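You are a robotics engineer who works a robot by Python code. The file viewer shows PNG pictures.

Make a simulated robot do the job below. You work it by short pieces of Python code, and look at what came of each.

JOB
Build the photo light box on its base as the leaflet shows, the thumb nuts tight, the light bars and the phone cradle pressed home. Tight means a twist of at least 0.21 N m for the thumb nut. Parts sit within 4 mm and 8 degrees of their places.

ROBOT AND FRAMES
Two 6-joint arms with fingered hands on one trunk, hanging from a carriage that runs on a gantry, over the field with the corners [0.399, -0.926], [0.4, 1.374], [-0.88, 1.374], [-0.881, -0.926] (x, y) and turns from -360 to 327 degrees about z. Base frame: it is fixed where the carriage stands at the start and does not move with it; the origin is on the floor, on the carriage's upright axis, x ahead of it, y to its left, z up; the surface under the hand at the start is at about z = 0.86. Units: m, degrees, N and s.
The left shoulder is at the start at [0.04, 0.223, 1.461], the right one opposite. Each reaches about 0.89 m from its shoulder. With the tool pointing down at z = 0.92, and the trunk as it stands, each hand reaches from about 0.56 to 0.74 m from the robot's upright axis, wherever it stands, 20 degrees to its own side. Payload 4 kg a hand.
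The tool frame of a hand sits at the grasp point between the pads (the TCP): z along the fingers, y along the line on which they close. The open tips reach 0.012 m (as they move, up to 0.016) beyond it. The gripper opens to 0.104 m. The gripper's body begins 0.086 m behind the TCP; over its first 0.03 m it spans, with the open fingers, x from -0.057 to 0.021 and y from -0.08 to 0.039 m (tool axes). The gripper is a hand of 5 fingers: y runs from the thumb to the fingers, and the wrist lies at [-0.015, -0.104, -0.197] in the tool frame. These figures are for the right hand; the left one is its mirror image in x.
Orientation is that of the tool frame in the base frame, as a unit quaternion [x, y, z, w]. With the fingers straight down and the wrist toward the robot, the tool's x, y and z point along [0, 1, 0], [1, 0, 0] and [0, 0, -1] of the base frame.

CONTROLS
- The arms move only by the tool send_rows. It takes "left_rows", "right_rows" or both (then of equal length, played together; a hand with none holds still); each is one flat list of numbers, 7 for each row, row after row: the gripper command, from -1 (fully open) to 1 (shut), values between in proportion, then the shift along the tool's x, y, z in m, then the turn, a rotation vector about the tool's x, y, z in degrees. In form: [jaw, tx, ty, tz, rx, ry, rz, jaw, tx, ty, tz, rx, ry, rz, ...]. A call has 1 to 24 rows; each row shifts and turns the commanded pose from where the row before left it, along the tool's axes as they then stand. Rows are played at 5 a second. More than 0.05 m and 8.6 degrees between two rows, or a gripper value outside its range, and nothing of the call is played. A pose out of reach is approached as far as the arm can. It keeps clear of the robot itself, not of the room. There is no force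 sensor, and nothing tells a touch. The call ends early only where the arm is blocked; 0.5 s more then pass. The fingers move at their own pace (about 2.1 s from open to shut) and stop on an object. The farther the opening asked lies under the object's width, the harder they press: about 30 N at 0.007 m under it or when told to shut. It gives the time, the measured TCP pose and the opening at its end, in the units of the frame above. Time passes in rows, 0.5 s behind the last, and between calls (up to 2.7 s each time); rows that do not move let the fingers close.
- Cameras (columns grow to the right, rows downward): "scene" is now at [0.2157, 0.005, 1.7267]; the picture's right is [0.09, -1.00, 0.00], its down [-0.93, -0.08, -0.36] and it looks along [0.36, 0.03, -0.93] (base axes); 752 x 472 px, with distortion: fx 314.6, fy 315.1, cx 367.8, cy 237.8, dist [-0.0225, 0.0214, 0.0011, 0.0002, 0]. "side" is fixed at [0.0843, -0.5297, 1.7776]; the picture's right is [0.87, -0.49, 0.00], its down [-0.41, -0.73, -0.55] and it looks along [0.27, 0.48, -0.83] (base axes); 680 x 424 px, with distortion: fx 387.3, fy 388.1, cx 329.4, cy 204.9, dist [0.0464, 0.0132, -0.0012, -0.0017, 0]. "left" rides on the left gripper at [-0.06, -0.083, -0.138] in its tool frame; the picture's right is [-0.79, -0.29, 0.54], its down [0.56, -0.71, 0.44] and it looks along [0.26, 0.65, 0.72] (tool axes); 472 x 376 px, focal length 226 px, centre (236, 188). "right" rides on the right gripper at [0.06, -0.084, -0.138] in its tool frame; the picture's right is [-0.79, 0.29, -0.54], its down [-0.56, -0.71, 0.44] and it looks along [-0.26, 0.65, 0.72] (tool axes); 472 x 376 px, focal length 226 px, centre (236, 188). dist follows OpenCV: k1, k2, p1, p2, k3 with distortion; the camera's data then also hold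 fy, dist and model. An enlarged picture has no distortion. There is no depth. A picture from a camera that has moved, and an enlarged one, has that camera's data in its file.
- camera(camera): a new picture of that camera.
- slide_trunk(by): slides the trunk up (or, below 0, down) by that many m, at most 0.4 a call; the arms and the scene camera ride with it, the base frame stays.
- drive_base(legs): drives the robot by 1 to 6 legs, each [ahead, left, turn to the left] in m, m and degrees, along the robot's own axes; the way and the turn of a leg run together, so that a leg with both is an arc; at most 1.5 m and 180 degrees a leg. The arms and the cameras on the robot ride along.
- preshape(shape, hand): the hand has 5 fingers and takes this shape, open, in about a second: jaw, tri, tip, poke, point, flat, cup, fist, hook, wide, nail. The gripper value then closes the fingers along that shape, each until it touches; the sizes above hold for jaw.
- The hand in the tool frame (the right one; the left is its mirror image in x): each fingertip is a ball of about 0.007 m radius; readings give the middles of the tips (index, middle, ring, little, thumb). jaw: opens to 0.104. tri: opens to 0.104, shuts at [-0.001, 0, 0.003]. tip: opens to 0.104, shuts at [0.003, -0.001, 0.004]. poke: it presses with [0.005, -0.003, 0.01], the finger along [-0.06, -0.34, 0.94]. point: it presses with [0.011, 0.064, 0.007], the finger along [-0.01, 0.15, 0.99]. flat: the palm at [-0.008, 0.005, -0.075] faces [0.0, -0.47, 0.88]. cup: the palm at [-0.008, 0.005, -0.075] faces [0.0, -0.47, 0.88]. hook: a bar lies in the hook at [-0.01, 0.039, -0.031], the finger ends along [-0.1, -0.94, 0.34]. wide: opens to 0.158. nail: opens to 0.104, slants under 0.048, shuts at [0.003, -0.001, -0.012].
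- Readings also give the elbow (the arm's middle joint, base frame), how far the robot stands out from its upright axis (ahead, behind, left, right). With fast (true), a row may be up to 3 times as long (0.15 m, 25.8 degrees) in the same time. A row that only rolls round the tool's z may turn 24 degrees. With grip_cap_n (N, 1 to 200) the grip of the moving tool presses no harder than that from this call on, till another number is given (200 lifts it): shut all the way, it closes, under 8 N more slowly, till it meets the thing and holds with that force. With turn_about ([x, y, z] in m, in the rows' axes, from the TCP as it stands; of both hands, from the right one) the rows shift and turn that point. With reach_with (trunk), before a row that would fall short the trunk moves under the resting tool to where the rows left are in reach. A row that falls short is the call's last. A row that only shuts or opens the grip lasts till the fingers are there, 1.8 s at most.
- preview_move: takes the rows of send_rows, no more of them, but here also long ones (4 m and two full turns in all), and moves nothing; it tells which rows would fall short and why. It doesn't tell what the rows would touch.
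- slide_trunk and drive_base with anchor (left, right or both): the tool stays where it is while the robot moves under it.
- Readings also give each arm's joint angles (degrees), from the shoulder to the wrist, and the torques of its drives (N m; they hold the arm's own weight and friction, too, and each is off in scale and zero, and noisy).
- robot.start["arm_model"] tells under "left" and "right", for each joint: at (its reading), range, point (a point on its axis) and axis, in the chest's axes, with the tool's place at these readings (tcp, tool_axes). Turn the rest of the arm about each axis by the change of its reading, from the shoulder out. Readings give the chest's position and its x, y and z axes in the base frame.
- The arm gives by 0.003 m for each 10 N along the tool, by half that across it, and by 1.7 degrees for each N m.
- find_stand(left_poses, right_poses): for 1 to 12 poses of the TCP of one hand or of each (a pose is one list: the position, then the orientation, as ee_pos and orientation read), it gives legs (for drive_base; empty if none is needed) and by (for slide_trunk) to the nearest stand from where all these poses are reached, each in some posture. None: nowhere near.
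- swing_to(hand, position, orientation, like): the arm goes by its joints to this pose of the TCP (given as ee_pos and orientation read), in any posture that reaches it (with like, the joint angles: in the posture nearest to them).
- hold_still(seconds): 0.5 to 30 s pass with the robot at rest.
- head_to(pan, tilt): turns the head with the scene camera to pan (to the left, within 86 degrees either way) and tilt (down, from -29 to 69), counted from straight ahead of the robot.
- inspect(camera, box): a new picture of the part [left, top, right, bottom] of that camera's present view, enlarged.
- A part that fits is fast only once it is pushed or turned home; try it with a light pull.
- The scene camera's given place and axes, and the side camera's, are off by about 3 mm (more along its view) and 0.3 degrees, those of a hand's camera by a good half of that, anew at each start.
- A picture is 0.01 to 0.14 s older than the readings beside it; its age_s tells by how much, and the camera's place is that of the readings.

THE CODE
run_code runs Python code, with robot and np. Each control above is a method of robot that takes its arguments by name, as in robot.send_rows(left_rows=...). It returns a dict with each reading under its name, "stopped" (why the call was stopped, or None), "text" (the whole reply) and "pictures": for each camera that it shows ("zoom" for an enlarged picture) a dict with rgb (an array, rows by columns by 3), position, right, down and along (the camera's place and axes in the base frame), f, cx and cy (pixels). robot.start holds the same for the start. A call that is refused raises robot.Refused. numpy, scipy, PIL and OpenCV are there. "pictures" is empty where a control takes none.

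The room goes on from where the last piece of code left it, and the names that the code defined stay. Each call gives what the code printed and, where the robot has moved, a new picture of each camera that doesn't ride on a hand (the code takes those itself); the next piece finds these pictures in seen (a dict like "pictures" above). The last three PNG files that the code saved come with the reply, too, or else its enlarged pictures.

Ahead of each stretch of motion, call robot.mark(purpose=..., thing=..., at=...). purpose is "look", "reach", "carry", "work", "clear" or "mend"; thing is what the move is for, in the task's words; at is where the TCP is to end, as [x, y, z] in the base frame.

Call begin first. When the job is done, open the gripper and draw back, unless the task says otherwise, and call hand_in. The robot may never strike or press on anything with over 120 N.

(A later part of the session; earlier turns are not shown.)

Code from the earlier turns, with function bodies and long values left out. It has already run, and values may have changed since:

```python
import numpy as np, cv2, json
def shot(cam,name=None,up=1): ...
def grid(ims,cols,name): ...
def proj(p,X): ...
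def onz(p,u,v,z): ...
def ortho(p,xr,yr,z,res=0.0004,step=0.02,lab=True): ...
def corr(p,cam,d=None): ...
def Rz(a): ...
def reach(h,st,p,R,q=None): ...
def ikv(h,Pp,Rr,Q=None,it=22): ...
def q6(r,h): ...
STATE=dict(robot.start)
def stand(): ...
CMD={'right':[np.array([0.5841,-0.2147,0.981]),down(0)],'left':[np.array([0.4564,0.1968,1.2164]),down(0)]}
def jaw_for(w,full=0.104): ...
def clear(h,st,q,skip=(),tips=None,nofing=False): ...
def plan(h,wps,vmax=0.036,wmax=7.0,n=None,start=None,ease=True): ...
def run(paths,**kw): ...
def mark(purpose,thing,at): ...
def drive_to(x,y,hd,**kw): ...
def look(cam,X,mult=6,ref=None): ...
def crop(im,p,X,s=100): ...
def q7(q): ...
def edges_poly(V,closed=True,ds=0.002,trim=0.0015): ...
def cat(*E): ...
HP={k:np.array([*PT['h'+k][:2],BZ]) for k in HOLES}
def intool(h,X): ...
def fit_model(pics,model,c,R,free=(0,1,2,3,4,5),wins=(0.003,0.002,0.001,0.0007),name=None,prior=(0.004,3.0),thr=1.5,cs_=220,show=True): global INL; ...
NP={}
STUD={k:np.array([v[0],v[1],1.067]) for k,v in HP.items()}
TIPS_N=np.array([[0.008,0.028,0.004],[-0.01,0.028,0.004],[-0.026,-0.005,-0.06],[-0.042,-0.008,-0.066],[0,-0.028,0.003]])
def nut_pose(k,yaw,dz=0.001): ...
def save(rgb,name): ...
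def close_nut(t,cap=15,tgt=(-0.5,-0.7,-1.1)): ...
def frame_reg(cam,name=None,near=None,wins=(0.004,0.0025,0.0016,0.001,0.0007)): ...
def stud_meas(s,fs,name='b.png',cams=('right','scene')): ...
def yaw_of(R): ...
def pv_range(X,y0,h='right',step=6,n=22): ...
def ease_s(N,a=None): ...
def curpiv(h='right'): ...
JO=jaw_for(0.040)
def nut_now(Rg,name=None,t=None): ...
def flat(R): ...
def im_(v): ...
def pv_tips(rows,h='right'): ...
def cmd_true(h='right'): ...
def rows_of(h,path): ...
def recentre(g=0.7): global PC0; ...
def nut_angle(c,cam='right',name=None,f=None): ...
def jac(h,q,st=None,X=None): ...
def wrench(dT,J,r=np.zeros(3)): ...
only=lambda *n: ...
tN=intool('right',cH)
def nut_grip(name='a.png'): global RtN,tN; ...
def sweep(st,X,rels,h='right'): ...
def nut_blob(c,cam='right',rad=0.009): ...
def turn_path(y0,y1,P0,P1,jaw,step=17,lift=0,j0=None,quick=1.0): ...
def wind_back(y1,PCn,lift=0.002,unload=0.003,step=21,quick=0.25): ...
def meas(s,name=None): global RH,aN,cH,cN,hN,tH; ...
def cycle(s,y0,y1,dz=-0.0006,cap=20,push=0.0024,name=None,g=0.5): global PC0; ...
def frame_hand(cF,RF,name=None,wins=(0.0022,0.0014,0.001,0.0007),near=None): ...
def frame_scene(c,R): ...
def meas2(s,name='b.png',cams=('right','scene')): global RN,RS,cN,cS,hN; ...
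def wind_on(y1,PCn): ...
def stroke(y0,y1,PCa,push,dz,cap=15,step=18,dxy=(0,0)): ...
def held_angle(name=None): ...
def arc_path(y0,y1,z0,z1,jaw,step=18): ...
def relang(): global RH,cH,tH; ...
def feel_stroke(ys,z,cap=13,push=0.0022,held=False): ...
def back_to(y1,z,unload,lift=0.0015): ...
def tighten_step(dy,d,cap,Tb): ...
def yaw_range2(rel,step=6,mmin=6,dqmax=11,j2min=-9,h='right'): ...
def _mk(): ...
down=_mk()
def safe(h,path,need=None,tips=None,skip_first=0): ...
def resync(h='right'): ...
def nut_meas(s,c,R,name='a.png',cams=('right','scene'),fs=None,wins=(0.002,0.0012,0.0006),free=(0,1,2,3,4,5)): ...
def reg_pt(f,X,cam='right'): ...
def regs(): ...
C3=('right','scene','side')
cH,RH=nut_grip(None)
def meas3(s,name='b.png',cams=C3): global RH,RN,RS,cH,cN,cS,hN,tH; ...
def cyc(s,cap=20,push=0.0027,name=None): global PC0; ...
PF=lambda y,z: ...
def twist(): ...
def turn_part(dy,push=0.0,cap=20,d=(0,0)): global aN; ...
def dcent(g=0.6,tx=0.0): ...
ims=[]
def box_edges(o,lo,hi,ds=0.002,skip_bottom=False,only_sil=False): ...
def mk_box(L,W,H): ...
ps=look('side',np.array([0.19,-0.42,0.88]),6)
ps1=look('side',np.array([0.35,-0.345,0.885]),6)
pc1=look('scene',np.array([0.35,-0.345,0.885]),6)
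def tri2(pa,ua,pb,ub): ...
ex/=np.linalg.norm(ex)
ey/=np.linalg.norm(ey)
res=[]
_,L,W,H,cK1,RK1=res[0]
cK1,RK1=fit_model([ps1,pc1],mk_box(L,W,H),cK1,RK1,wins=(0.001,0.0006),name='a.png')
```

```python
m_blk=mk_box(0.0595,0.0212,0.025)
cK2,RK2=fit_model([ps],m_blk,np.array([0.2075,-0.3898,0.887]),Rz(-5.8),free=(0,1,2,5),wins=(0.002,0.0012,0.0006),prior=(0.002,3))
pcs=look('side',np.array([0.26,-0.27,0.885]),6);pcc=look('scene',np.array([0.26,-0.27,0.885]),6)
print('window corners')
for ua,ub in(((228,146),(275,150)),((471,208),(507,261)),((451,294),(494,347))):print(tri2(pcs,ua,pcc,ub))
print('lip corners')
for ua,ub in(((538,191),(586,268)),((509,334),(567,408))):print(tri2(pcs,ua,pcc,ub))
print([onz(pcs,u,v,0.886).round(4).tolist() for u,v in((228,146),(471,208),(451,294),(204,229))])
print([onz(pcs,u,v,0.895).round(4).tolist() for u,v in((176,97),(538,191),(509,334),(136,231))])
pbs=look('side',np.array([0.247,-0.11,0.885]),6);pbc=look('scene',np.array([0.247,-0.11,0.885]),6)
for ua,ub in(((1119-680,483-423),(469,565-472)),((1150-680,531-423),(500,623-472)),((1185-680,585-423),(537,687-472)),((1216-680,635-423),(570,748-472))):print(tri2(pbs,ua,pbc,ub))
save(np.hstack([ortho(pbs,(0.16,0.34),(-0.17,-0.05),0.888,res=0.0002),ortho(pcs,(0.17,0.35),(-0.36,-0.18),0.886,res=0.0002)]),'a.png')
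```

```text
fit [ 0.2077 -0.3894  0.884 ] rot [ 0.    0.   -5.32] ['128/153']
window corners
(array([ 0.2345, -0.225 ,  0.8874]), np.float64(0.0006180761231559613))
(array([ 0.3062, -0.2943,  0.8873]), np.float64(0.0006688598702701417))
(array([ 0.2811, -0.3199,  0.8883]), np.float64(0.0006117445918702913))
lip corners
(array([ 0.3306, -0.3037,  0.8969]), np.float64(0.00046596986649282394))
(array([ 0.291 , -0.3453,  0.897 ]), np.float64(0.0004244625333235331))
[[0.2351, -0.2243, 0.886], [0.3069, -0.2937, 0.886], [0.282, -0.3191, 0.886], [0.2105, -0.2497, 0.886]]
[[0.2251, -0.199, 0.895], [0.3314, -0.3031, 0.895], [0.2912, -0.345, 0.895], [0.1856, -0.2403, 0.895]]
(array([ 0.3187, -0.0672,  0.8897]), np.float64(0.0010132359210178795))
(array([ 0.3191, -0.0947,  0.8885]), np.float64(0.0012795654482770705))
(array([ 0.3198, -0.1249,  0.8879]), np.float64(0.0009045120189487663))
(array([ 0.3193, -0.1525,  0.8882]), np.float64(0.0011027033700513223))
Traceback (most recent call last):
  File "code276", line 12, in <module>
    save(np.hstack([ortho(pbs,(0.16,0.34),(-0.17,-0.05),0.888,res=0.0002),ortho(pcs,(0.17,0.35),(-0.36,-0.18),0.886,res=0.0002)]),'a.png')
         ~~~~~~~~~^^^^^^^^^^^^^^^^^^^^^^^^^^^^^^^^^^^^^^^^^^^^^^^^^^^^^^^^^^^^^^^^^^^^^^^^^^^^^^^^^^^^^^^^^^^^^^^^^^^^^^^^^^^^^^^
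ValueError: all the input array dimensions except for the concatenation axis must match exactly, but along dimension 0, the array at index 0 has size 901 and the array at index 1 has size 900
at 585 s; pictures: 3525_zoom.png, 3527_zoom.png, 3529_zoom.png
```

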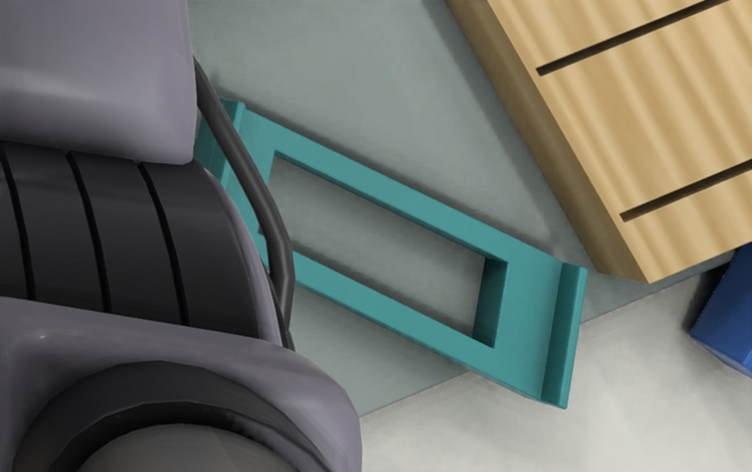

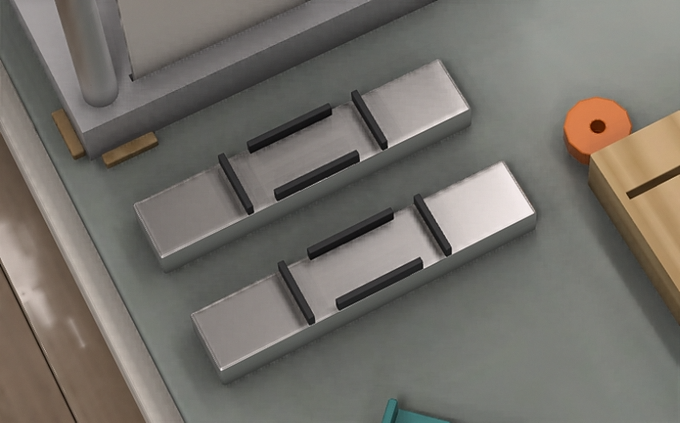

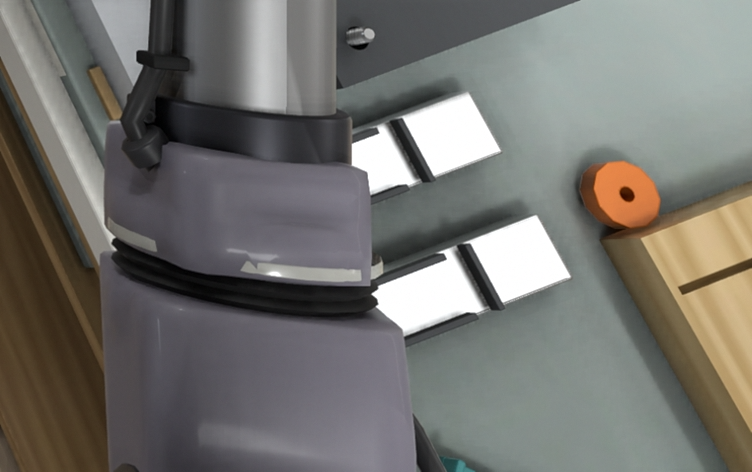

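```python
cCr=np.array([0.258,-0.2725,0.8874]);RCr=Rz(-44.2);cB1=np.array([0.2445,-0.081,0.888]);cB2=np.array([0.2447,-0.1388,0.888])
TT={'nutD':(NP['D'][0],16),'crad':(cCr-[0,0,0.004],46),'sL':([0.276,0.166,1.067],90),'sLh':([0.276,0.166,1.125],90),'sR':([0.276,0.034,1.067],90),'sRh':([0.276,0.0,1.125],90),'b1':(cB1-[0,0,0.004],90),'b2':(cB2-[0,0,0.004],90),'k1':(cK1-[0,0,0.008],124),'k2':(cK2-[0,0,0.008],85),'up':([0.26,-0.12,1.11],80),'upD':([0.27,-0.1,1.11],40)}
cand=np.array([(x,y,hd) for x in np.arange(-0.40,-0.17,0.02) for y in np.arange(-0.52,-0.18,0.02) for hd in(45,52,59,66.7,74,82)])
def relp(X,z=1.5408):
    d=np.array(X)[:2]-cand[:,:2];a=np.radians(cand[:,2]);return np.c_[d[:,0]*np.cos(a)+d[:,1]*np.sin(a),-d[:,0]*np.sin(a)+d[:,1]*np.cos(a),np.full(len(d),X[2]-z)]
def mar_all(X,yaw):
    rel=relp(X);Q=None
    for u in(0,0.33,0.66,1):
        m,Q=ikv('right',rel,np.array([down((yaw-h)*u) for h in cand[:,2]]),Q,it=14 if Q is None else 9)
    return np.minimum(m,Q[:,1]+12)
MM={k:mar_all(*v) for k,v in TT.items()}
lo,hi=yaw_range2(relp(STUD['NR']+[0,0,0.006]))
core=np.min([MM[k] for k in('nutD','crad','sL','sLh','sR','sRh','b1','b2')],0)
sel=np.where((hi-lo>=216)&(core>6))[0];print(len(sel))
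for i in sorted(sel,key=lambda i:-(hi-lo)[i]-core[i])[:25]:print(cand[i].round(3),relp(STUD['NR'])[i].round(3)[:2],lo[i],hi[i],{k:int(MM[k][i]) for k in MM})
```

```text
0
at 585 s; pictures: none, as the robot has not moved
```

```python
sel=np.where((hi-lo>=200)&(MM['nutD']>8))[0];print(len(sel))
for i in sorted(sel,key=lambda i:-(hi-lo)[i]-min(MM['nutD'][i],20))[:14]:print(cand[i].round(3),relp(STUD['NR'])[i].round(3)[:2],lo[i],hi[i],{k:int(MM[k][i]) for k in MM})
print()
sel=np.where((core>4))[0];print(len(sel))
for i in sorted(sel,key=lambda i:-(hi-lo)[i])[:14]:print(cand[i].round(3),relp(STUD['NR'])[i].round(3)[:2],lo[i],hi[i],{k:int(MM[k][i]) for k in MM})
print(yaw_range2([[0.55,-0.342,-0.468]]))
```

```text
210
[-0.2  -0.52 82.  ] [ 0.552 -0.307] -144.0 120.0 {'nutD': 26, 'crad': 25, 'sL': -15, 'sLh': -4, 'sR': 29, 'sRh': 34, 'b1': 26, 'b2': 28, 'k1': 36, 'k2': 13, 'up': 30, 'upD': 25}
[-0.28 -0.46 74.  ] [ 0.553 -0.32 ] -144.0 114.0 {'nutD': 21, 'crad': 26, 'sL': -20, 'sLh': -10, 'sR': 30, 'sRh': 35, 'b1': 29, 'b2': 33, 'k1': -36, 'k2': 14, 'up': 35, 'upD': 31}
[-0.22 -0.52 82.  ] [ 0.555 -0.326] -144.0 114.0 {'nutD': 27, 'crad': 28, 'sL': -18, 'sLh': -8, 'sR': 31, 'sRh': 36, 'b1': 28, 'b2': 31, 'k1': 23, 'k2': 12, 'up': 32, 'upD': 29}
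[-0.26 -0.5  82.  ] [ 0.54  -0.369] -138.0 114.0 {'nutD': 26, 'crad': 27, 'sL': -19, 'sLh': -9, 'sR': 36, 'sRh': 43, 'b1': 32, 'b2': 32, 'k1': -21, 'k2': 8, 'up': 33, 'upD': 36}
[-0.32 -0.44 74.  ] [ 0.545 -0.364] -150.0 108.0 {'nutD': 10, 'crad': 23, 'sL': -23, 'sLh': -13, 'sR': 35, 'sRh': 41, 'b1': 34, 'b2': 37, 'k1': -62, 'k2': 12, 'up': 38, 'upD': 39}
[-0.3  -0.44 74.  ] [ 0.54  -0.345] -126.0 120.0 {'nutD': 21, 'crad': 24, 'sL': -18, 'sLh': -8, 'sR': 33, 'sRh': 40, 'b1': 32, 'b2': 36, 'k1': -51, 'k2': 11, 'up': 35, 'upD': 37}
[-0.28 -0.5  82.  ] [ 0.543 -0.389] -144.0 102.0 {'nutD': 19, 'crad': 26, 'sL': -24, 'sLh': -14, 'sR': 37, 'sRh': 44, 'b1': 33, 'b2': 32, 'k1': -44, 'k2': 8, 'up': 36, 'upD': 38}
[-0.26 -0.48 74.  ] [ 0.567 -0.296] -132.0 108.0 {'nutD': 20, 'crad': 29, 'sL': -23, 'sLh': -14, 'sR': 27, 'sRh': 31, 'b1': 26, 'b2': 30, 'k1': -25, 'k2': 16, 'up': 36, 'upD': 26}
[-0.24 -0.52 82.  ] [ 0.557 -0.346] -138.0 102.0 {'nutD': 24, 'crad': 30, 'sL': -22, 'sLh': -12, 'sR': 33, 'sRh': 38, 'b1': 30, 'b2': 33, 'k1': -16, 'k2': 11, 'up': 34, 'upD': 32}
[-0.3  -0.46 74.  ] [ 0.559 -0.34 ] -138.0 108.0 {'nutD': 11, 'crad': 25, 'sL': -25, 'sLh': -15, 'sR': 31, 'sRh': 37, 'b1': 31, 'b2': 35, 'k1': -50, 'k2': 14, 'up': 38, 'upD': 34}
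[-0.28 -0.48 82.  ] [ 0.523 -0.391] -126.0 108.0 {'nutD': 26, 'crad': 25, 'sL': -16, 'sLh': -5, 'sR': 39, 'sRh': 47, 'b1': 33, 'b2': 31, 'k1': -43, 'k2': 5, 'up': 33, 'upD': 38}
[-0.26 -0.46 74.  ] [ 0.548 -0.301] -126.0 108.0 {'nutD': 27, 'crad': 27, 'sL': -16, 'sLh': -5, 'sR': 28, 'sRh': 33, 'b1': 27, 'b2': 31, 'k1': -23, 'k2': 14, 'up': 33, 'upD': 28}
[-0.24 -0.5  82.  ] [ 0.538 -0.349] -126.0 108.0 {'nutD': 30, 'crad': 29, 'sL': -14, 'sLh': -4, 'sR': 34, 'sRh': 41, 'b1': 31, 'b2': 33, 'k1': -11, 'k2': 9, 'up': 31, 'upD': 34}
[-0.26 -0.52 82.  ] [ 0.56  -0.366] -138.0 96.0 {'nutD': 17, 'crad': 29, 'sL': -27, 'sLh': -17, 'sR': 34, 'sRh': 40, 'b1': 31, 'b2': 33, 'k1': -28, 'k2': 11, 'up': 37, 'upD': 35}

312
[-0.4  -0.22 59.  ] [ 0.474 -0.393] -114.0 96.0 {'nutD': 7, 'crad': 15, 'sL': 16, 'sLh': 29, 'sR': 41, 'sRh': 42, 'b1': 33, 'b2': 39, 'k1': -130, 'k2': 35, 'up': 38, 'upD': 38}
[-0.4  -0.22 66.7 ] [ 0.417 -0.452] -108.0 102.0 {'nutD': 19, 'crad': 5, 'sL': 37, 'sLh': 40, 'sR': 54, 'sRh': 52, 'b1': 41, 'b2': 39, 'k1': -139, 'k2': 21, 'up': -63, 'upD': -18}
[-0.38 -0.32 74.  ] [ 0.446 -0.455] -114.0 96.0 {'nutD': 22, 'crad': 6, 'sL': 15, 'sLh': 36, 'sR': 52, 'sRh': 54, 'b1': 37, 'b2': 33, 'k1': -116, 'k2': 13, 'up': -11, 'upD': 34}
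[-0.38 -0.24 59.  ] [ 0.48  -0.365] -114.0 96.0 {'nutD': 18, 'crad': 16, 'sL': 19, 'sLh': 26, 'sR': 38, 'sRh': 40, 'b1': 38, 'b2': 44, 'k1': -113, 'k2': 36, 'up': 38, 'upD': 36}
[-0.38 -0.24 66.7 ] [ 0.427 -0.426] -108.0 102.0 {'nutD': 23, 'crad': 6, 'sL': 35, 'sLh': 37, 'sR': 51, 'sRh': 49, 'b1': 40, 'b2': 37, 'k1': -117, 'k2': 19, 'up': -51, 'upD': 29}
[-0.38 -0.2  52.  ] [ 0.49  -0.328] -114.0 96.0 {'nutD': 13, 'crad': 21, 'sL': 19, 'sLh': 20, 'sR': 33, 'sRh': 35, 'b1': 35, 'b2': 40, 'k1': -111, 'k2': 41, 'up': 40, 'upD': 37}
[-0.36 -0.3  66.7 ] [ 0.474 -0.384] -114.0 96.0 {'nutD': 25, 'crad': 13, 'sL': 20, 'sLh': 30, 'sR': 42, 'sRh': 46, 'b1': 40, 'b2': 38, 'k1': -96, 'k2': 24, 'up': 30, 'upD': 34}
[-0.36 -0.26 59.  ] [ 0.487 -0.338] -114.0 96.0 {'nutD': 23, 'crad': 17, 'sL': 21, 'sLh': 23, 'sR': 35, 'sRh': 39, 'b1': 36, 'b2': 41, 'k1': -96, 'k2': 30, 'up': 36, 'upD': 35}
[-0.36 -0.24 66.7 ] [ 0.419 -0.408] -108.0 102.0 {'nutD': 26, 'crad': 5, 'sL': 34, 'sLh': 36, 'sR': 51, 'sRh': 44, 'b1': 38, 'b2': 35, 'k1': -113, 'k2': 17, 'up': -31, 'upD': 27}
[-0.34 -0.38 82.  ] [ 0.433 -0.465] -114.0 96.0 {'nutD': 29, 'crad': 7, 'sL': 26, 'sLh': 42, 'sR': 50, 'sRh': 45, 'b1': 30, 'b2': 25, 'k1': -81, 'k2': -12, 'up': -104, 'upD': -144}
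[-0.34 -0.36 74.  ] [ 0.474 -0.406] -114.0 96.0 {'nutD': 29, 'crad': 13, 'sL': 12, 'sLh': 33, 'sR': 45, 'sRh': 50, 'b1': 36, 'b2': 33, 'k1': -85, 'k2': 14, 'up': 18, 'upD': 33}
[-0.34 -0.32 66.7 ] [ 0.485 -0.358] -114.0 96.0 {'nutD': 28, 'crad': 16, 'sL': 19, 'sLh': 27, 'sR': 38, 'sRh': 43, 'b1': 37, 'b2': 38, 'k1': -77, 'k2': 18, 'up': 33, 'upD': 33}
[-0.34 -0.32 74.  ] [ 0.435 -0.417] -108.0 102.0 {'nutD': 29, 'crad': 7, 'sL': 35, 'sLh': 37, 'sR': 51, 'sRh': 45, 'b1': 34, 'b2': 30, 'k1': -88, 'k2': 9, 'up': -22, 'upD': 29}
[-0.34 -0.28 59.  ] [ 0.494 -0.31 ] -114.0 96.0 {'nutD': 26, 'crad': 19, 'sL': 20, 'sLh': 20, 'sR': 31, 'sRh': 37, 'b1': 33, 'b2': 38, 'k1': -75, 'k2': 26, 'up': 34, 'upD': 34}
(array([-144.]), array([114.]))
at 585 s; pictures: none, as the robot has not moved
```

```python
p0,R0_=CMD['right'];tgt=p0+[0,0,0.045]
pa=plan('right',[(tgt,R0_,JO)],n=3)
safe('right',pa,need={'box':-0.01});print(robot.preview_move(right_rows=rows_of('right',pa))['text'][:200])
mark('clear','thumb nut',tgt);r=run({'right':pa})
assert not r['stopped']
print('clear',clear('right',stand(),q6(STATE,'right')))
s0=stand();dxy=np.array([-0.343,-0.322])-s0[:2]
mark('reach','thumb nut',np.r_[tgt[:2]+dxy,tgt[2]]);r=drive_to(-0.343,-0.322,66.7)
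```

```text
3 rows, margin 35.1 step 4.2 {'shelf': (0.258, 'shelf', 'wmotor', 2), 'leaf': (0.413, 'leaf0', 'f1', 0), 'box': (-0.001, 'nutNL', 'f1', 0), 'low': (0.177, 'rails', 'f1', 0)} end [ 13.  13.  99.  13. -75.   2.]
every row is in reach
right fingertips at the last pose, as now bent (base frame): [[0.186, 0.241, 1.11], [0.203, 0.235, 1.11], [0.204, 0.197, 1.17], [0.217, 0.188, 1.176], [0.171, 0.187, 1.112]]
right tcp [0.182  0.214  1.1154] err mm [-0.3  0.7  0.8] deg [0.   0.   0.04] open 0.0407 q [ 13.5  13.2  99.1  12.6 -75.5   1.8] t 586.4
clear (0.031, 'nutNL', 'f1')
stand [-0.3421 -0.3201 66.5163  1.5404] [-0.3441, -0.3171, 66.6]
right tcp [0.1936 0.0481 1.1156] err mm [ 0.6 -0.   1.4] deg [-0.11  0.02  0.11] open 0.0407 q [ 13.5  13.2  99.1  12.7 -75.5   1.8] t 588.0
left tcp [-0.4876  0.2568  1.1253] err mm [-3.6  2.6  2.9] deg [-0.06 -0.22 -0.33] open 0.0617 q [ -1.2  25.7 115.4  24.1 -74.7   6.1] t 588.0
at 588 s; pictures: scene, side
```

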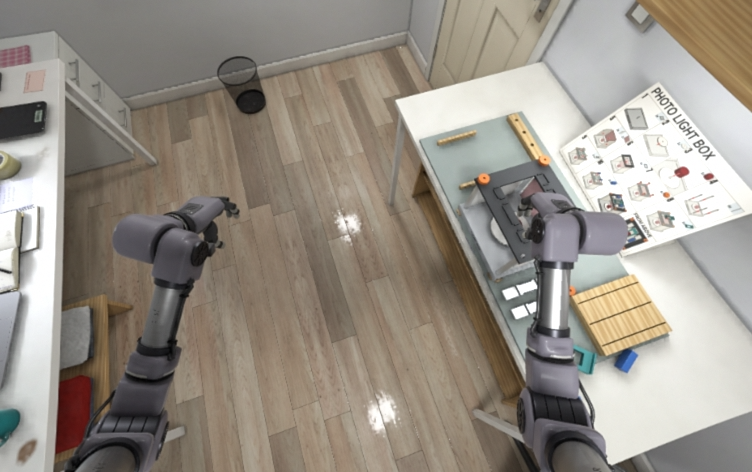

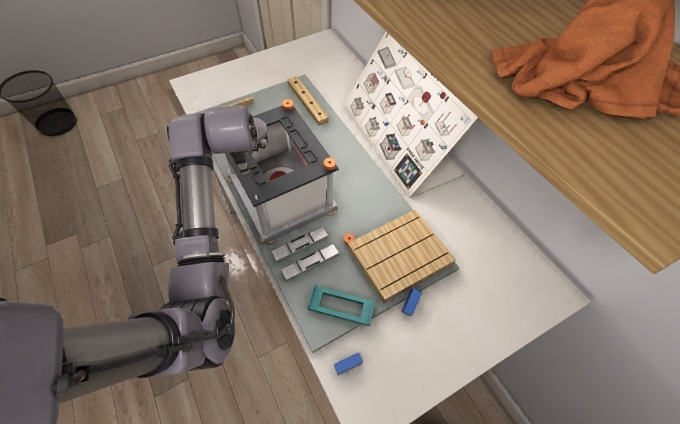

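```python
pr=shot('right');fs=regs()
SEATPIC=[fs['right'](look('right',np.array(X),2.5)) for X in([0.21,0.1,1.06],[0.34,0.1,1.06],[0.21,0.034,1.06],[0.34,0.034,1.06],[0.34,0.166,1.06],[0.21,0.166,1.06]) if 5<proj(corr(pr,'right'),np.array(X))[0][0]<467 and 5<proj(corr(pr,'right'),np.array(X))[0][1]<371]
grid([pr['rgb']]+[p['rgb'] for p in SEATPIC],3,'a.png')
ph,Rh=nut_pose('D',16,0.033)
pa=plan('right',[([0.235,-0.06,1.118],down(45),jaw_for(0.042)),([0.31,-0.135,1.075],down(24),jaw_for(0.042)),(ph+[0,-0.002,0.05],down(16)),(ph,Rh)])
safe('right',pa,tips=TIPS_N);print(robot.preview_move(right_rows=rows_of('right',pa))['text'][:200])
print(clear('right',stand(),reach('right',stand(),*nut_pose('D',16,0.0))[1],skip=only('rack'),tips=np.array(STATE['right_fingertips'])))
```

```text
camera off by [ 0.4 -3.4 -0.8] [-0.16  0.02 -0.13]
  inliers 463
  camera off by [ 0.2 -0.6 -2.8] [ 0.04 -0.02 -0.17]
  inliers 578
  camera off by [-0.1  1.3 -1.6] [ 0.03  0.   -0.11]
  inliers 757
15 rows, margin 32.8 step 10.1 {'shelf': (0.201, 'shelf', 'wmotor', 8), 'leaf': (0.191, 'leaf0', 'f1', 13), 'box': (0.038, 'top', 'cam', 14), 'low': (0.015, 'rack', 'f1', 14)} end [  9.  24.  54.  -7. -40.  56.]
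every row is in reach
right fingertips at the last pose, as now bent (base frame): [[0.389, -0.115, 0.919], [0.394, -0.132, 0.919], [0.366, -0.157, 0.979], [0.367, -0.173, 0.985], [0.339, -0.138, 0.92
(0.007, 'rack', 'f4')
at 588 s; pictures: scene, side, a.png
```

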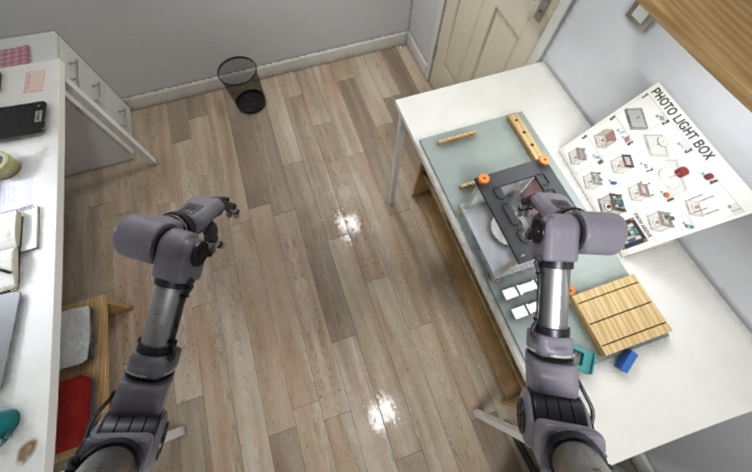

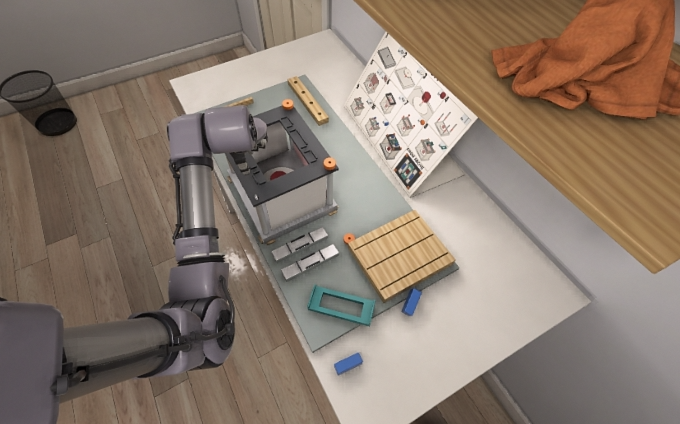

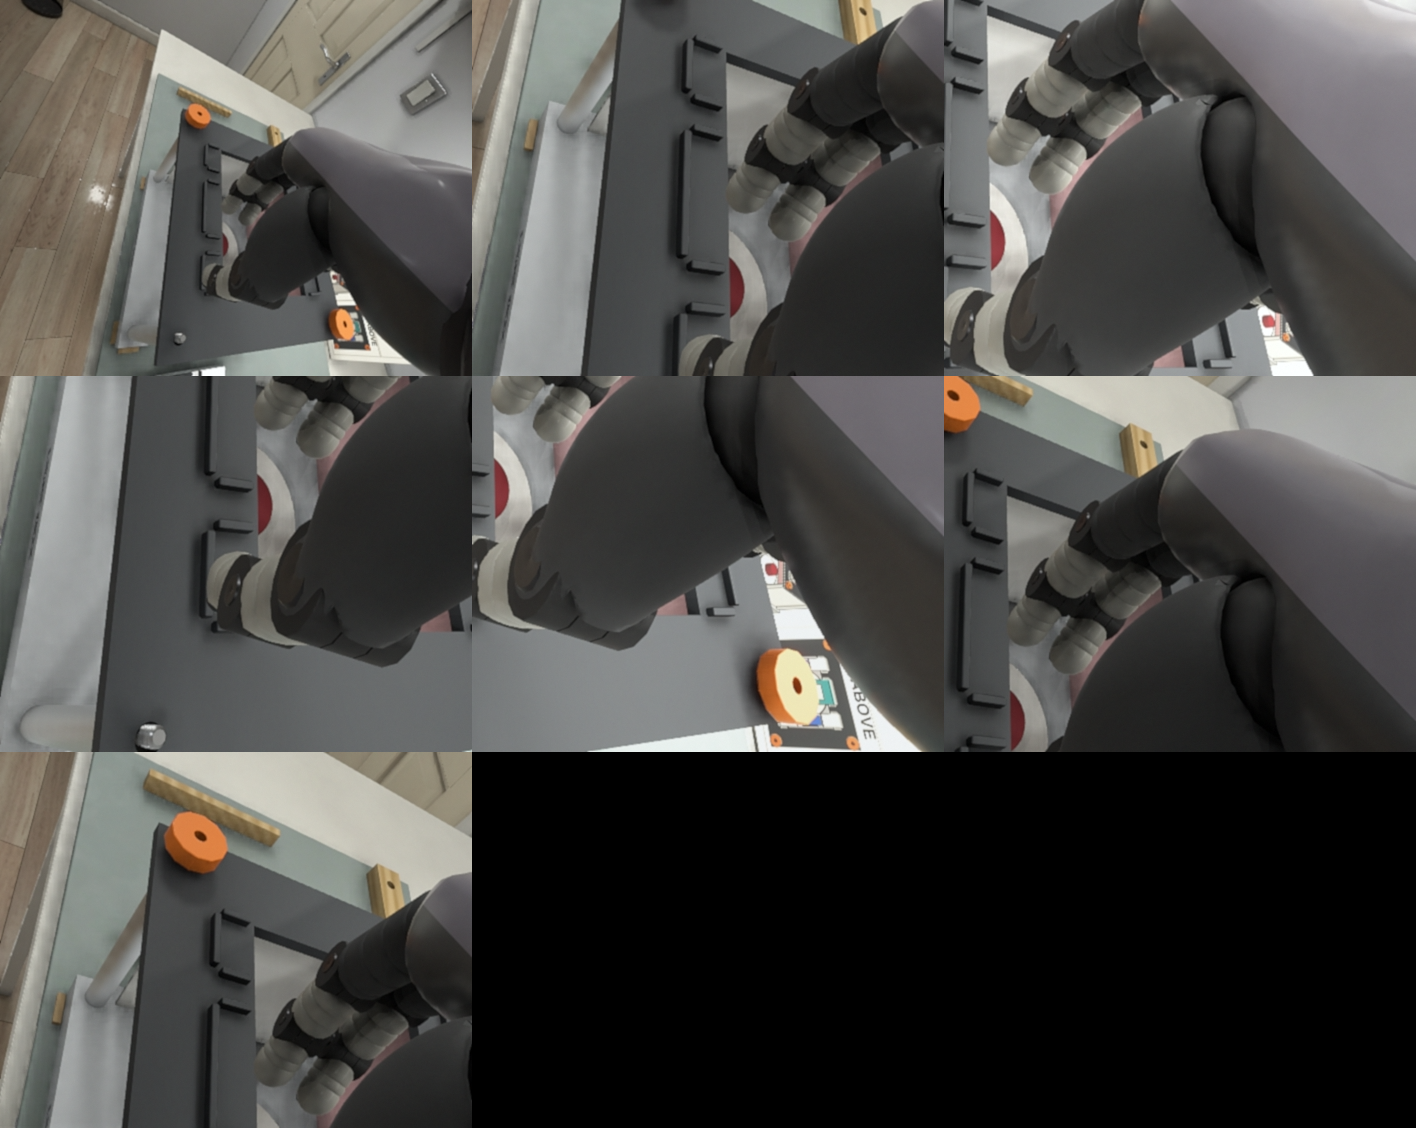

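```python
cs=stud_meas('NR',fs,name='b.png',cams=('right','side'))
mark('reach','thumb nut',nut_pose('D',16,0.001)[0]);r=run({'right':pa})
assert not r['stopped']
cD,RD=nut_angle(nut_blob(NP['D'][0]),name='a.png');print(cD,(intool('right',cD)*1000).round(1))
```

```text
stud NR [-1.28  0.09] 31
right tcp [ 0.3651 -0.1297  0.9229] err mm [-0.1 -0.1  1.6] deg [-0.25  0.05  0.17] open 0.0413 q [  8.8  24.3  55.3  -6.5 -40.8  55.7] t 591.4
nut angle mod 30: 1.6 rel. to hand 14.6 in tool [ 0. -1. 35.] inl 69
[ 0.3641 -0.1301  0.8879] [ 0. -1. 35.]
at 591 s; pictures: scene, side, b.png, a.png
```

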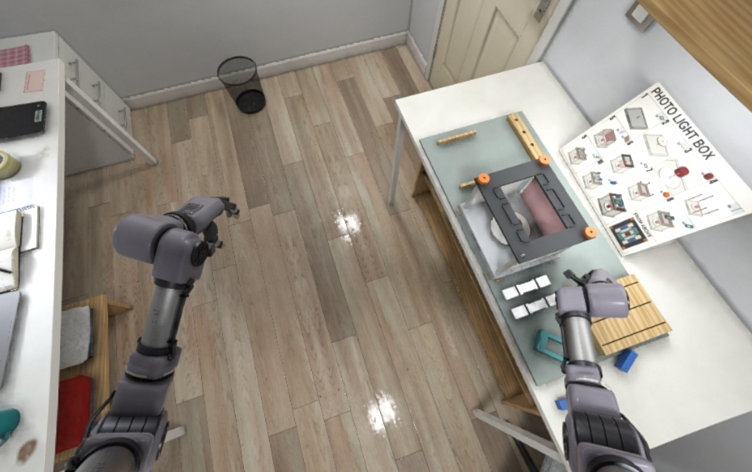

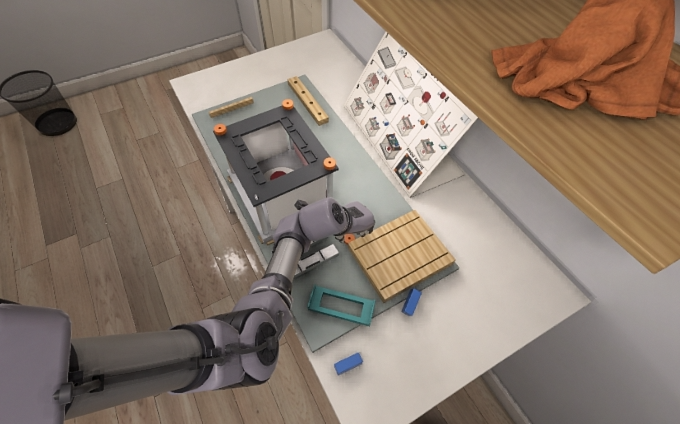

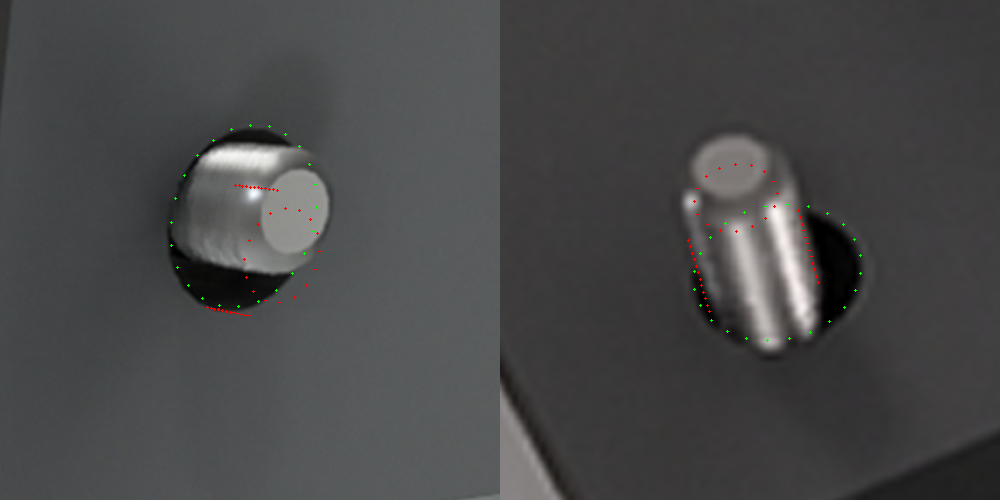

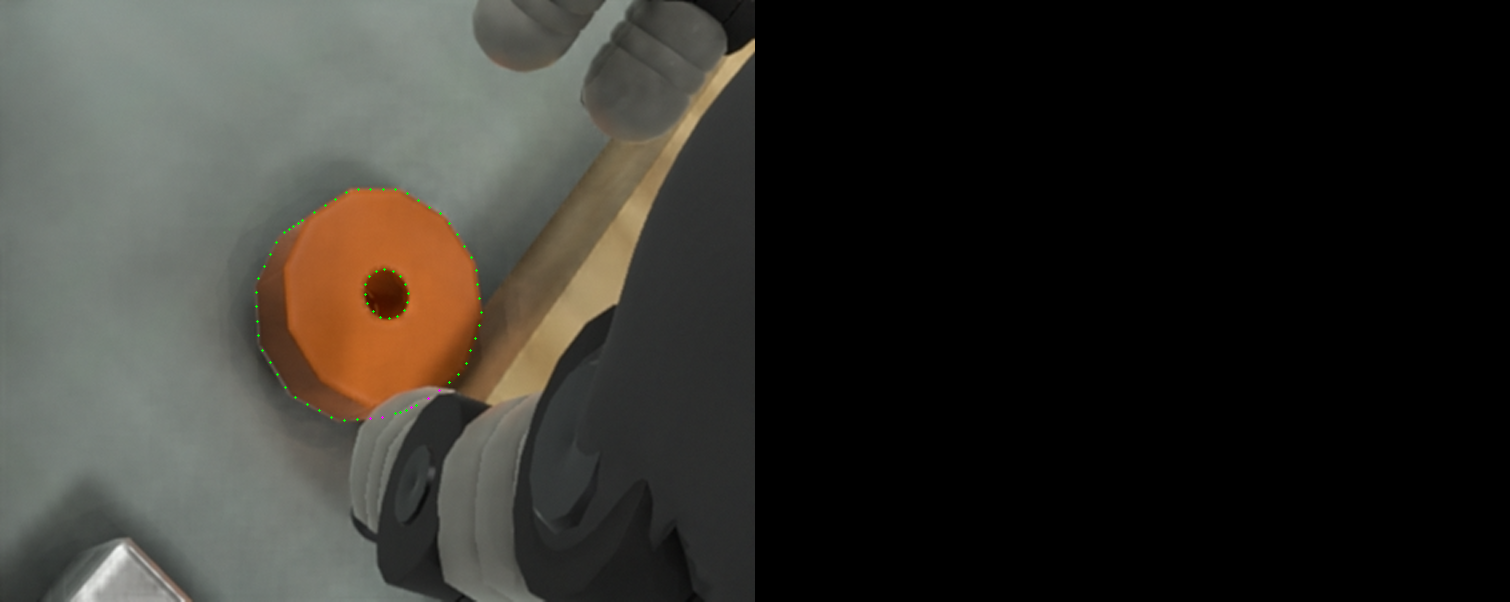

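```python
f2={c:frame_reg(c) for c in('scene','side')}
STUD['NR']=np.r_[HP['NR'][:2]+[-0.0008,0.0024],1.067]
cs=stud_meas('NR',f2,name='b.png',cams=('scene','side'))
t=intool('right',cD)*1000;p0,R0_=CMD['right'];p1=p0+R0_@((t-[-1,-0.9,0.5])/1000)
pa=plan('right',[(p1,R0_)],n=4);safe('right',pa)
mark('reach','thumb nut',p1);r=run({'right':pa})
cH,RH=nut_angle(nut_blob(cD),name='a.png');tH=intool('right',cH)*1000
```

```text
camera off by [-0.1 -0.6 -2. ] [ 0.05 -0.05 -0.18]
  inliers 834
  camera off by [-0.1  1.2 -1.5] [ 0.03 -0.   -0.13]
  inliers 964
stud NR [-0.86  2.03] 48
4 rows, margin 37.7 step 5.8 {'shelf': (0.267, 'shelf', 'wmotor', 0), 'leaf': (0.19, 'leaf0', 'f1', 2), 'box': (0.036, 'top', 'cam', 1), 'low': (-0.001, 'table', 'f1', 3)} end [ 15.  22.  40. -12. -30.  59.]
Traceback (most recent call last):
  File "code282", line 5, in <module>
    pa=plan('right',[(p1,R0_)],n=4);safe('right',pa)
                                    ~~~~^^^^^^^^^^^^
  File "code250", line 23, in safe
    if bad or mm<3 or dq>28:raise RuntimeError('unsafe '+str(bad))
                            ^^^^^^^^^^^^^^^^^^^^^^^^^^^^^^^^^^^^^^
RuntimeError: unsafe ['low']
at 591 s; pictures: b.png
```

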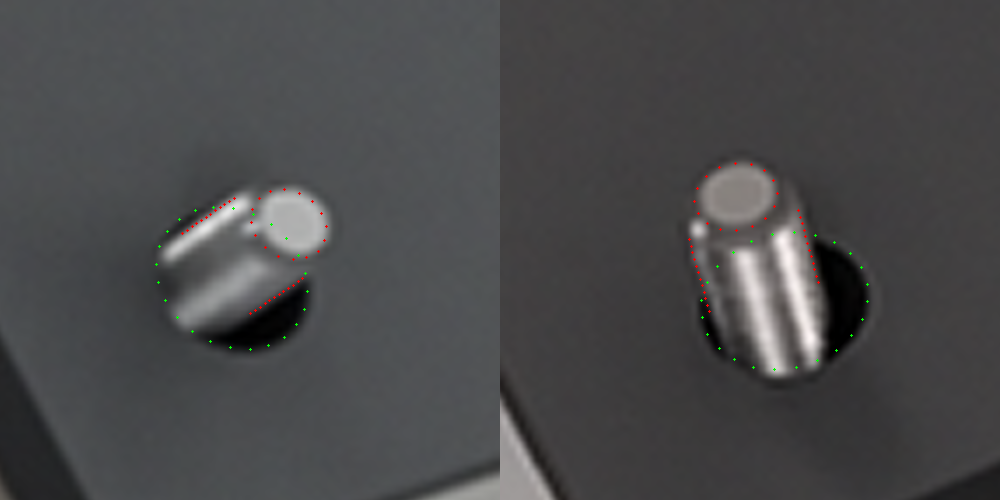

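```python
STUD['NR']=cs.copy()
safe('right',pa,need={'low':-0.003})
mark('reach','thumb nut',p1);r=run({'right':pa})
cH,RH=nut_angle(nut_blob(cD),name='a.png');tH=intool('right',cH)*1000
```

```text
4 rows, margin 37.7 step 5.8 {'shelf': (0.267, 'shelf', 'wmotor', 0), 'leaf': (0.19, 'leaf0', 'f1', 2), 'box': (0.036, 'top', 'cam', 1), 'low': (-0.001, 'table', 'f1', 3)} end [ 15.  22.  40. -12. -30.  59.]
right tcp [ 0.3644 -0.129   0.8879] err mm [-0.4 -0.4  1.1] deg [-0.25  0.05  0.17] open 0.0413 q [ 14.1  22.   40.8 -11.5 -31.4  58.1] t 592.7
nut angle mod 30: 2.0 rel. to hand 14.2 in tool [-0.6 -3.5 -0.1] inl 67
at 593 s; pictures: scene, side, a.png
```

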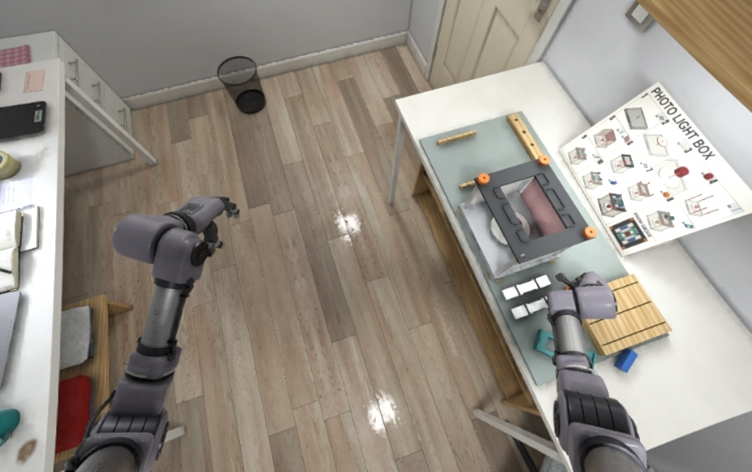

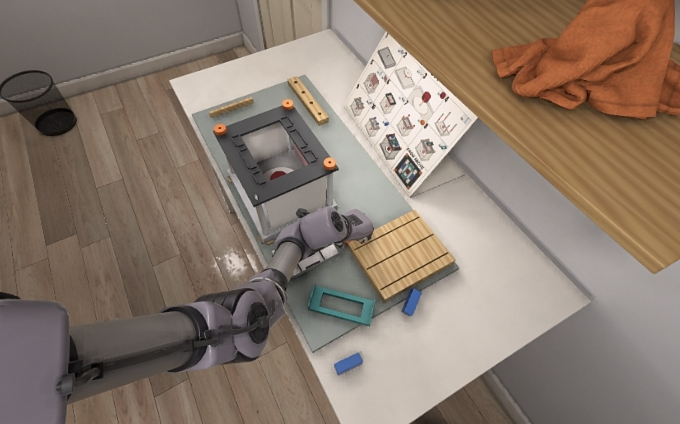

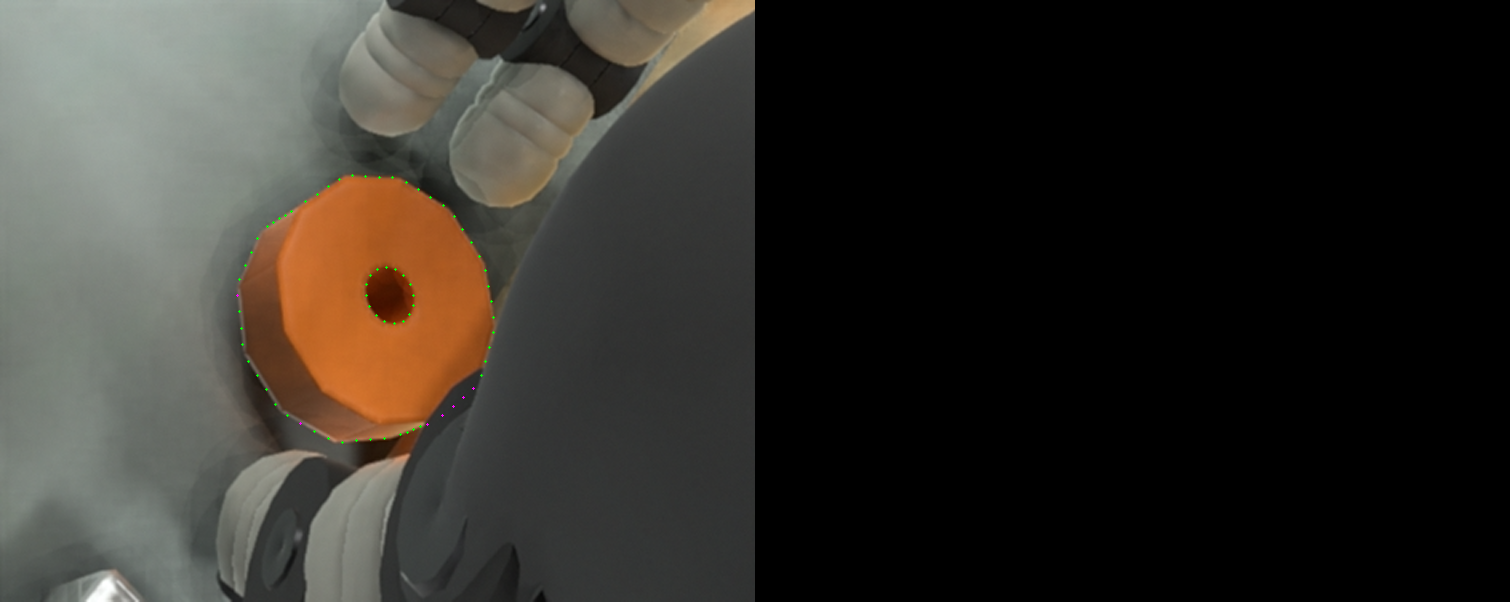

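```python
mark('reach','thumb nut',CMD['right'][0]);close_nut(tH,tgt=(-0.4,-0.9,-0.8))
cH,RH=nut_grip()
print(pv_range(STUD['NR']+[0,0,0.012],66.5,n=22))
```

```text
right tcp [ 0.3617 -0.1297  0.8885] err mm [-0.7 -0.2  2.3] deg [-0.25  0.05  0.17] open 0.0253 q [ 13.6  22.   41.5 -11.6 -31.6  58.4] t 594.5
[[0.0073, 0.0206, 0.0046], [-0.01, 0.0204, 0.0032], [-0.0267, -0.006, -0.0637], [-0.0421, -0.0093, -0.068], [0.0002, -0.0159, 0.0019]]
fit [ 0.3636 -0.1296  0.8886] rot [0.1  2.6  0.29] ['60/74']
in tool [-0.45  1.85 -0.07] axis in tool (deg) [ 1.  -2.4]
[(-59.5, 'joint 5 at its end (1 is at the shoulder)'), (174.5, 'joint 5 at its end (1 is at the shoulder)')]
at 594 s; pictures: scene, side, a.png
```

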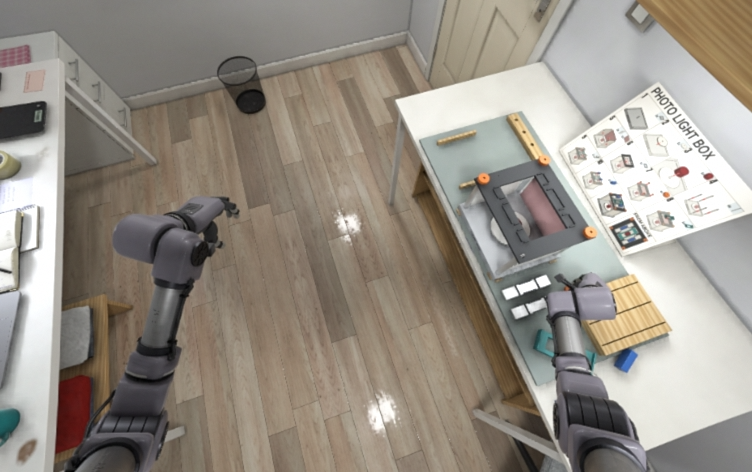

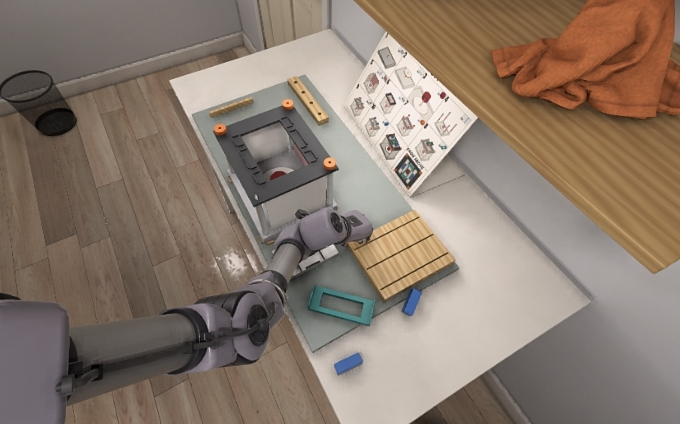

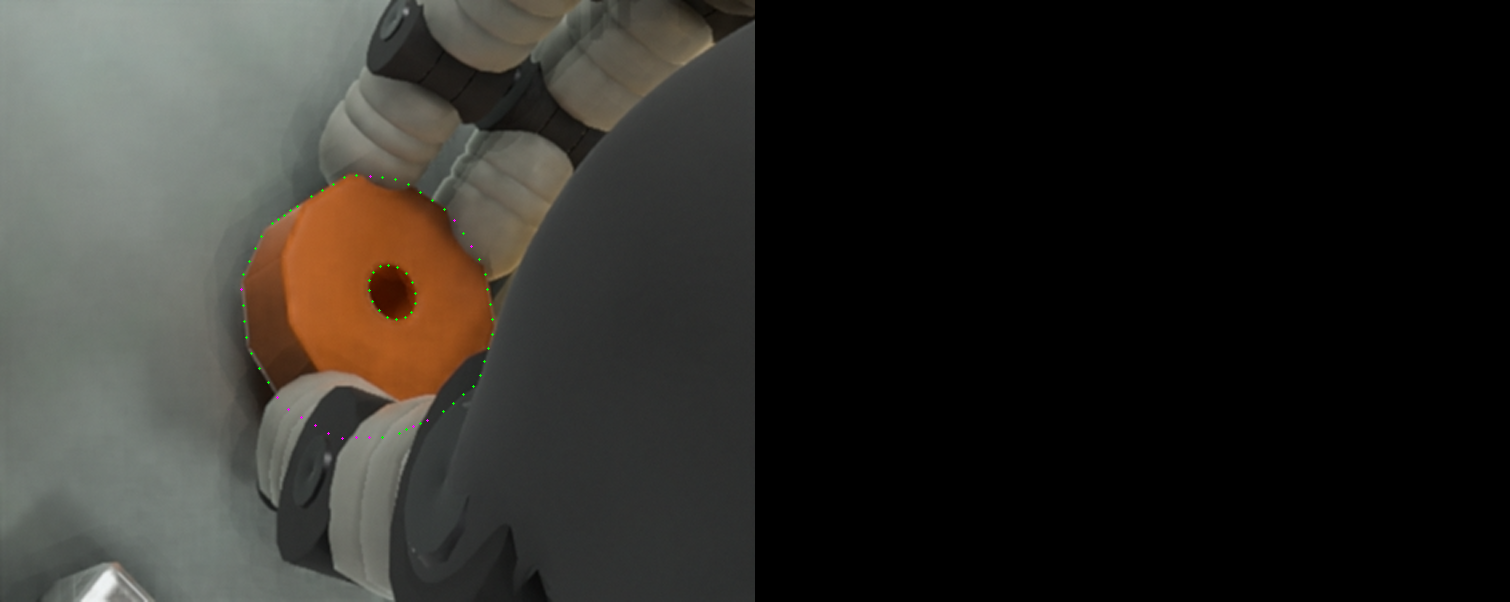

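```python
Y0,Y1=164,-56
p0,R0_=CMD['right'];Rg=down(Y0);ph=STUD['NR']+[0,0,0.014+0.010]-Rg@tN-[0,0,0.001]
pa=plan('right',[(p0+[0,0,0.025],R0_),([0.335,-0.128,0.99],down(35)),([0.275,-0.10,1.085],down(85)),([0.21,-0.04,1.102],down(135)),(ph,Rg)],wmax=7.5)
safe('right',pa,need={'low':-0.004,'box':0.008});t=robot.preview_move(right_rows=rows_of('right',pa[:24]))['text'];print(t[:150])
print(robot.preview_move(right_rows=rows_of('right',pa[::2][:-1]+pa[-1:]))['text'][:150])
print([ (w[0].round(3).tolist(),round(yaw_of(w[1]))) for w in pa[::2]])
```

```text
27 rows, margin 5.5 step 12.1 {'shelf': (0.134, 'shelf', 'wmotor', 19), 'leaf': (0.196, 'leaf0', 'f1', 0), 'box': (0.021, 'top', 'f0', 26), 'low': (-0.001, 'table', 'f0', 0)} end [  27.   25.   76.   61. -109.  -92.]
every row is in reach
right fingertips at the last pose, as now bent (base frame): [[0.172, -0.021, 1.095], [0.181, -0.007, 1.096], [0.212, -0.004, 1.
every row is in reach
right fingertips at the last pose, as now bent (base frame): [[0.16, -0.016, 1.087], [0.166, 0.0, 1.088], [0.196, 0.009, 1.155],
[([0.362, -0.129, 0.887], 16), ([0.362, -0.129, 0.907], 16), ([0.349, -0.129, 0.957], 27), ([0.328, -0.127, 1.004], 40), ([0.312, -0.122, 1.036], 53), ([0.297, -0.114, 1.063], 66), ([0.282, -0.104, 1.081], 79), ([0.266, -0.093, 1.089], 92), ([0.248, -0.078, 1.095], 105), ([0.23, -0.06, 1.1], 118), ([0.214, -0.044, 1.102], 131), ([0.2, -0.031, 1.1], 144), ([0.188, -0.02, 1.094], 157), ([0.182, -0.015, 1.09], 164)]
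at 594 s; pictures: scene, side
```

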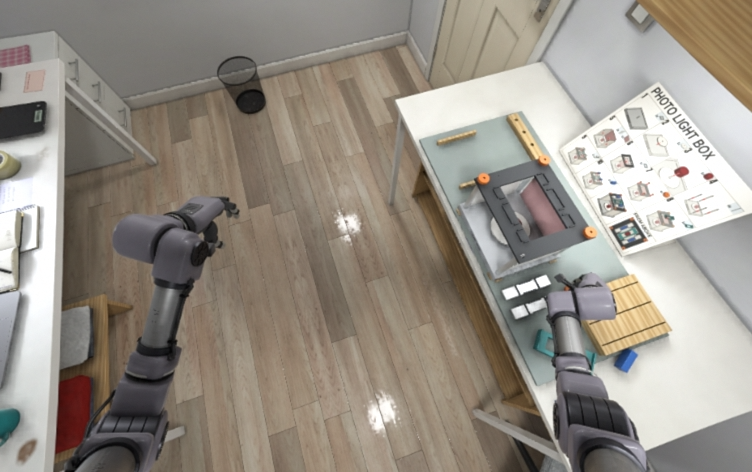

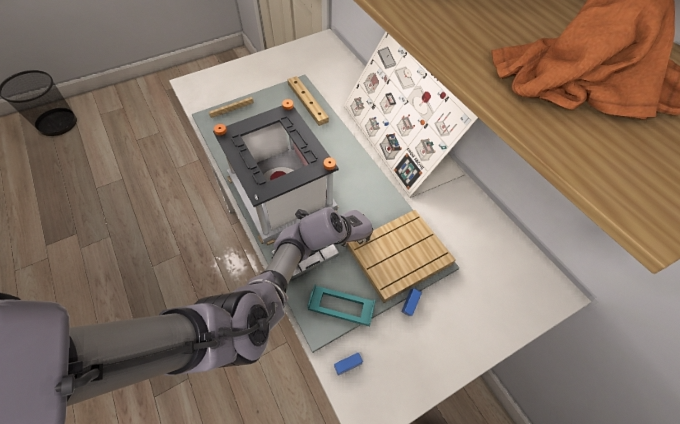

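```python
pa=plan('right',[(p0+[0,0,0.025],R0_),([0.335,-0.128,0.99],down(35)),([0.275,-0.10,1.085],down(85)),([0.21,-0.04,1.102],down(135)),(ph,Rg)],wmax=7.5,n=24)
safe('right',pa,need={'low':-0.004,'box':0.008});print(np.abs(np.array(rows_of('right',pa)).reshape(-1,7)[:,4:]).max())
mark('carry','thumb nut',ph);r=run({'right':pa})
assert not r['stopped']
cH,RH=nut_grip(name=None);fs=regs()
cN,RN=nut_meas('NR',reg_pt(fs['right'],cH),RH,fs=fs,cams=C3)
```

```text
24 rows, margin 5.5 step 12.9 {'shelf': (0.134, 'shelf', 'wmotor', 17), 'leaf': (0.196, 'leaf0', 'f1', 0), 'box': (0.021, 'top', 'f0', 23), 'low': (-0.001, 'table', 'f0', 0)} end [  27.   25.   76.   61. -109.  -92.]
7.41
right tcp [ 0.1821 -0.0151  1.0908] err mm [ 0.1 -0.1  0.9] deg [-0.07  0.09  0.06] open 0.0253 q [  27.    24.9   76.3   61.1 -109.7  -91.7] t 600.0
fit [ 0.1803 -0.0166  1.0909] rot [-2.24 -0.47 -0.3 ] ['62/74']
in tool [ 1.94  1.31 -0.14] axis in tool (deg) [ 1.9 -1.1]
  camera off by [ 2.7 -2.1  0.3] [-0.13  0.06 -0.05]
  inliers 99
  camera off by [-0.2 -0.9 -2.3] [ 0.06 -0.05 -0.17]
  inliers 663
  camera off by [-0.2  1.1 -1.5] [ 0.05  0.02 -0.1 ]
  inliers 481
nut NR bottom-stud top mm [-2.58 -0.71 10.01] tilt [-1.3  1.7] angle -0.9 inl 101
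at 600 s; pictures: scene, side, a.png
```

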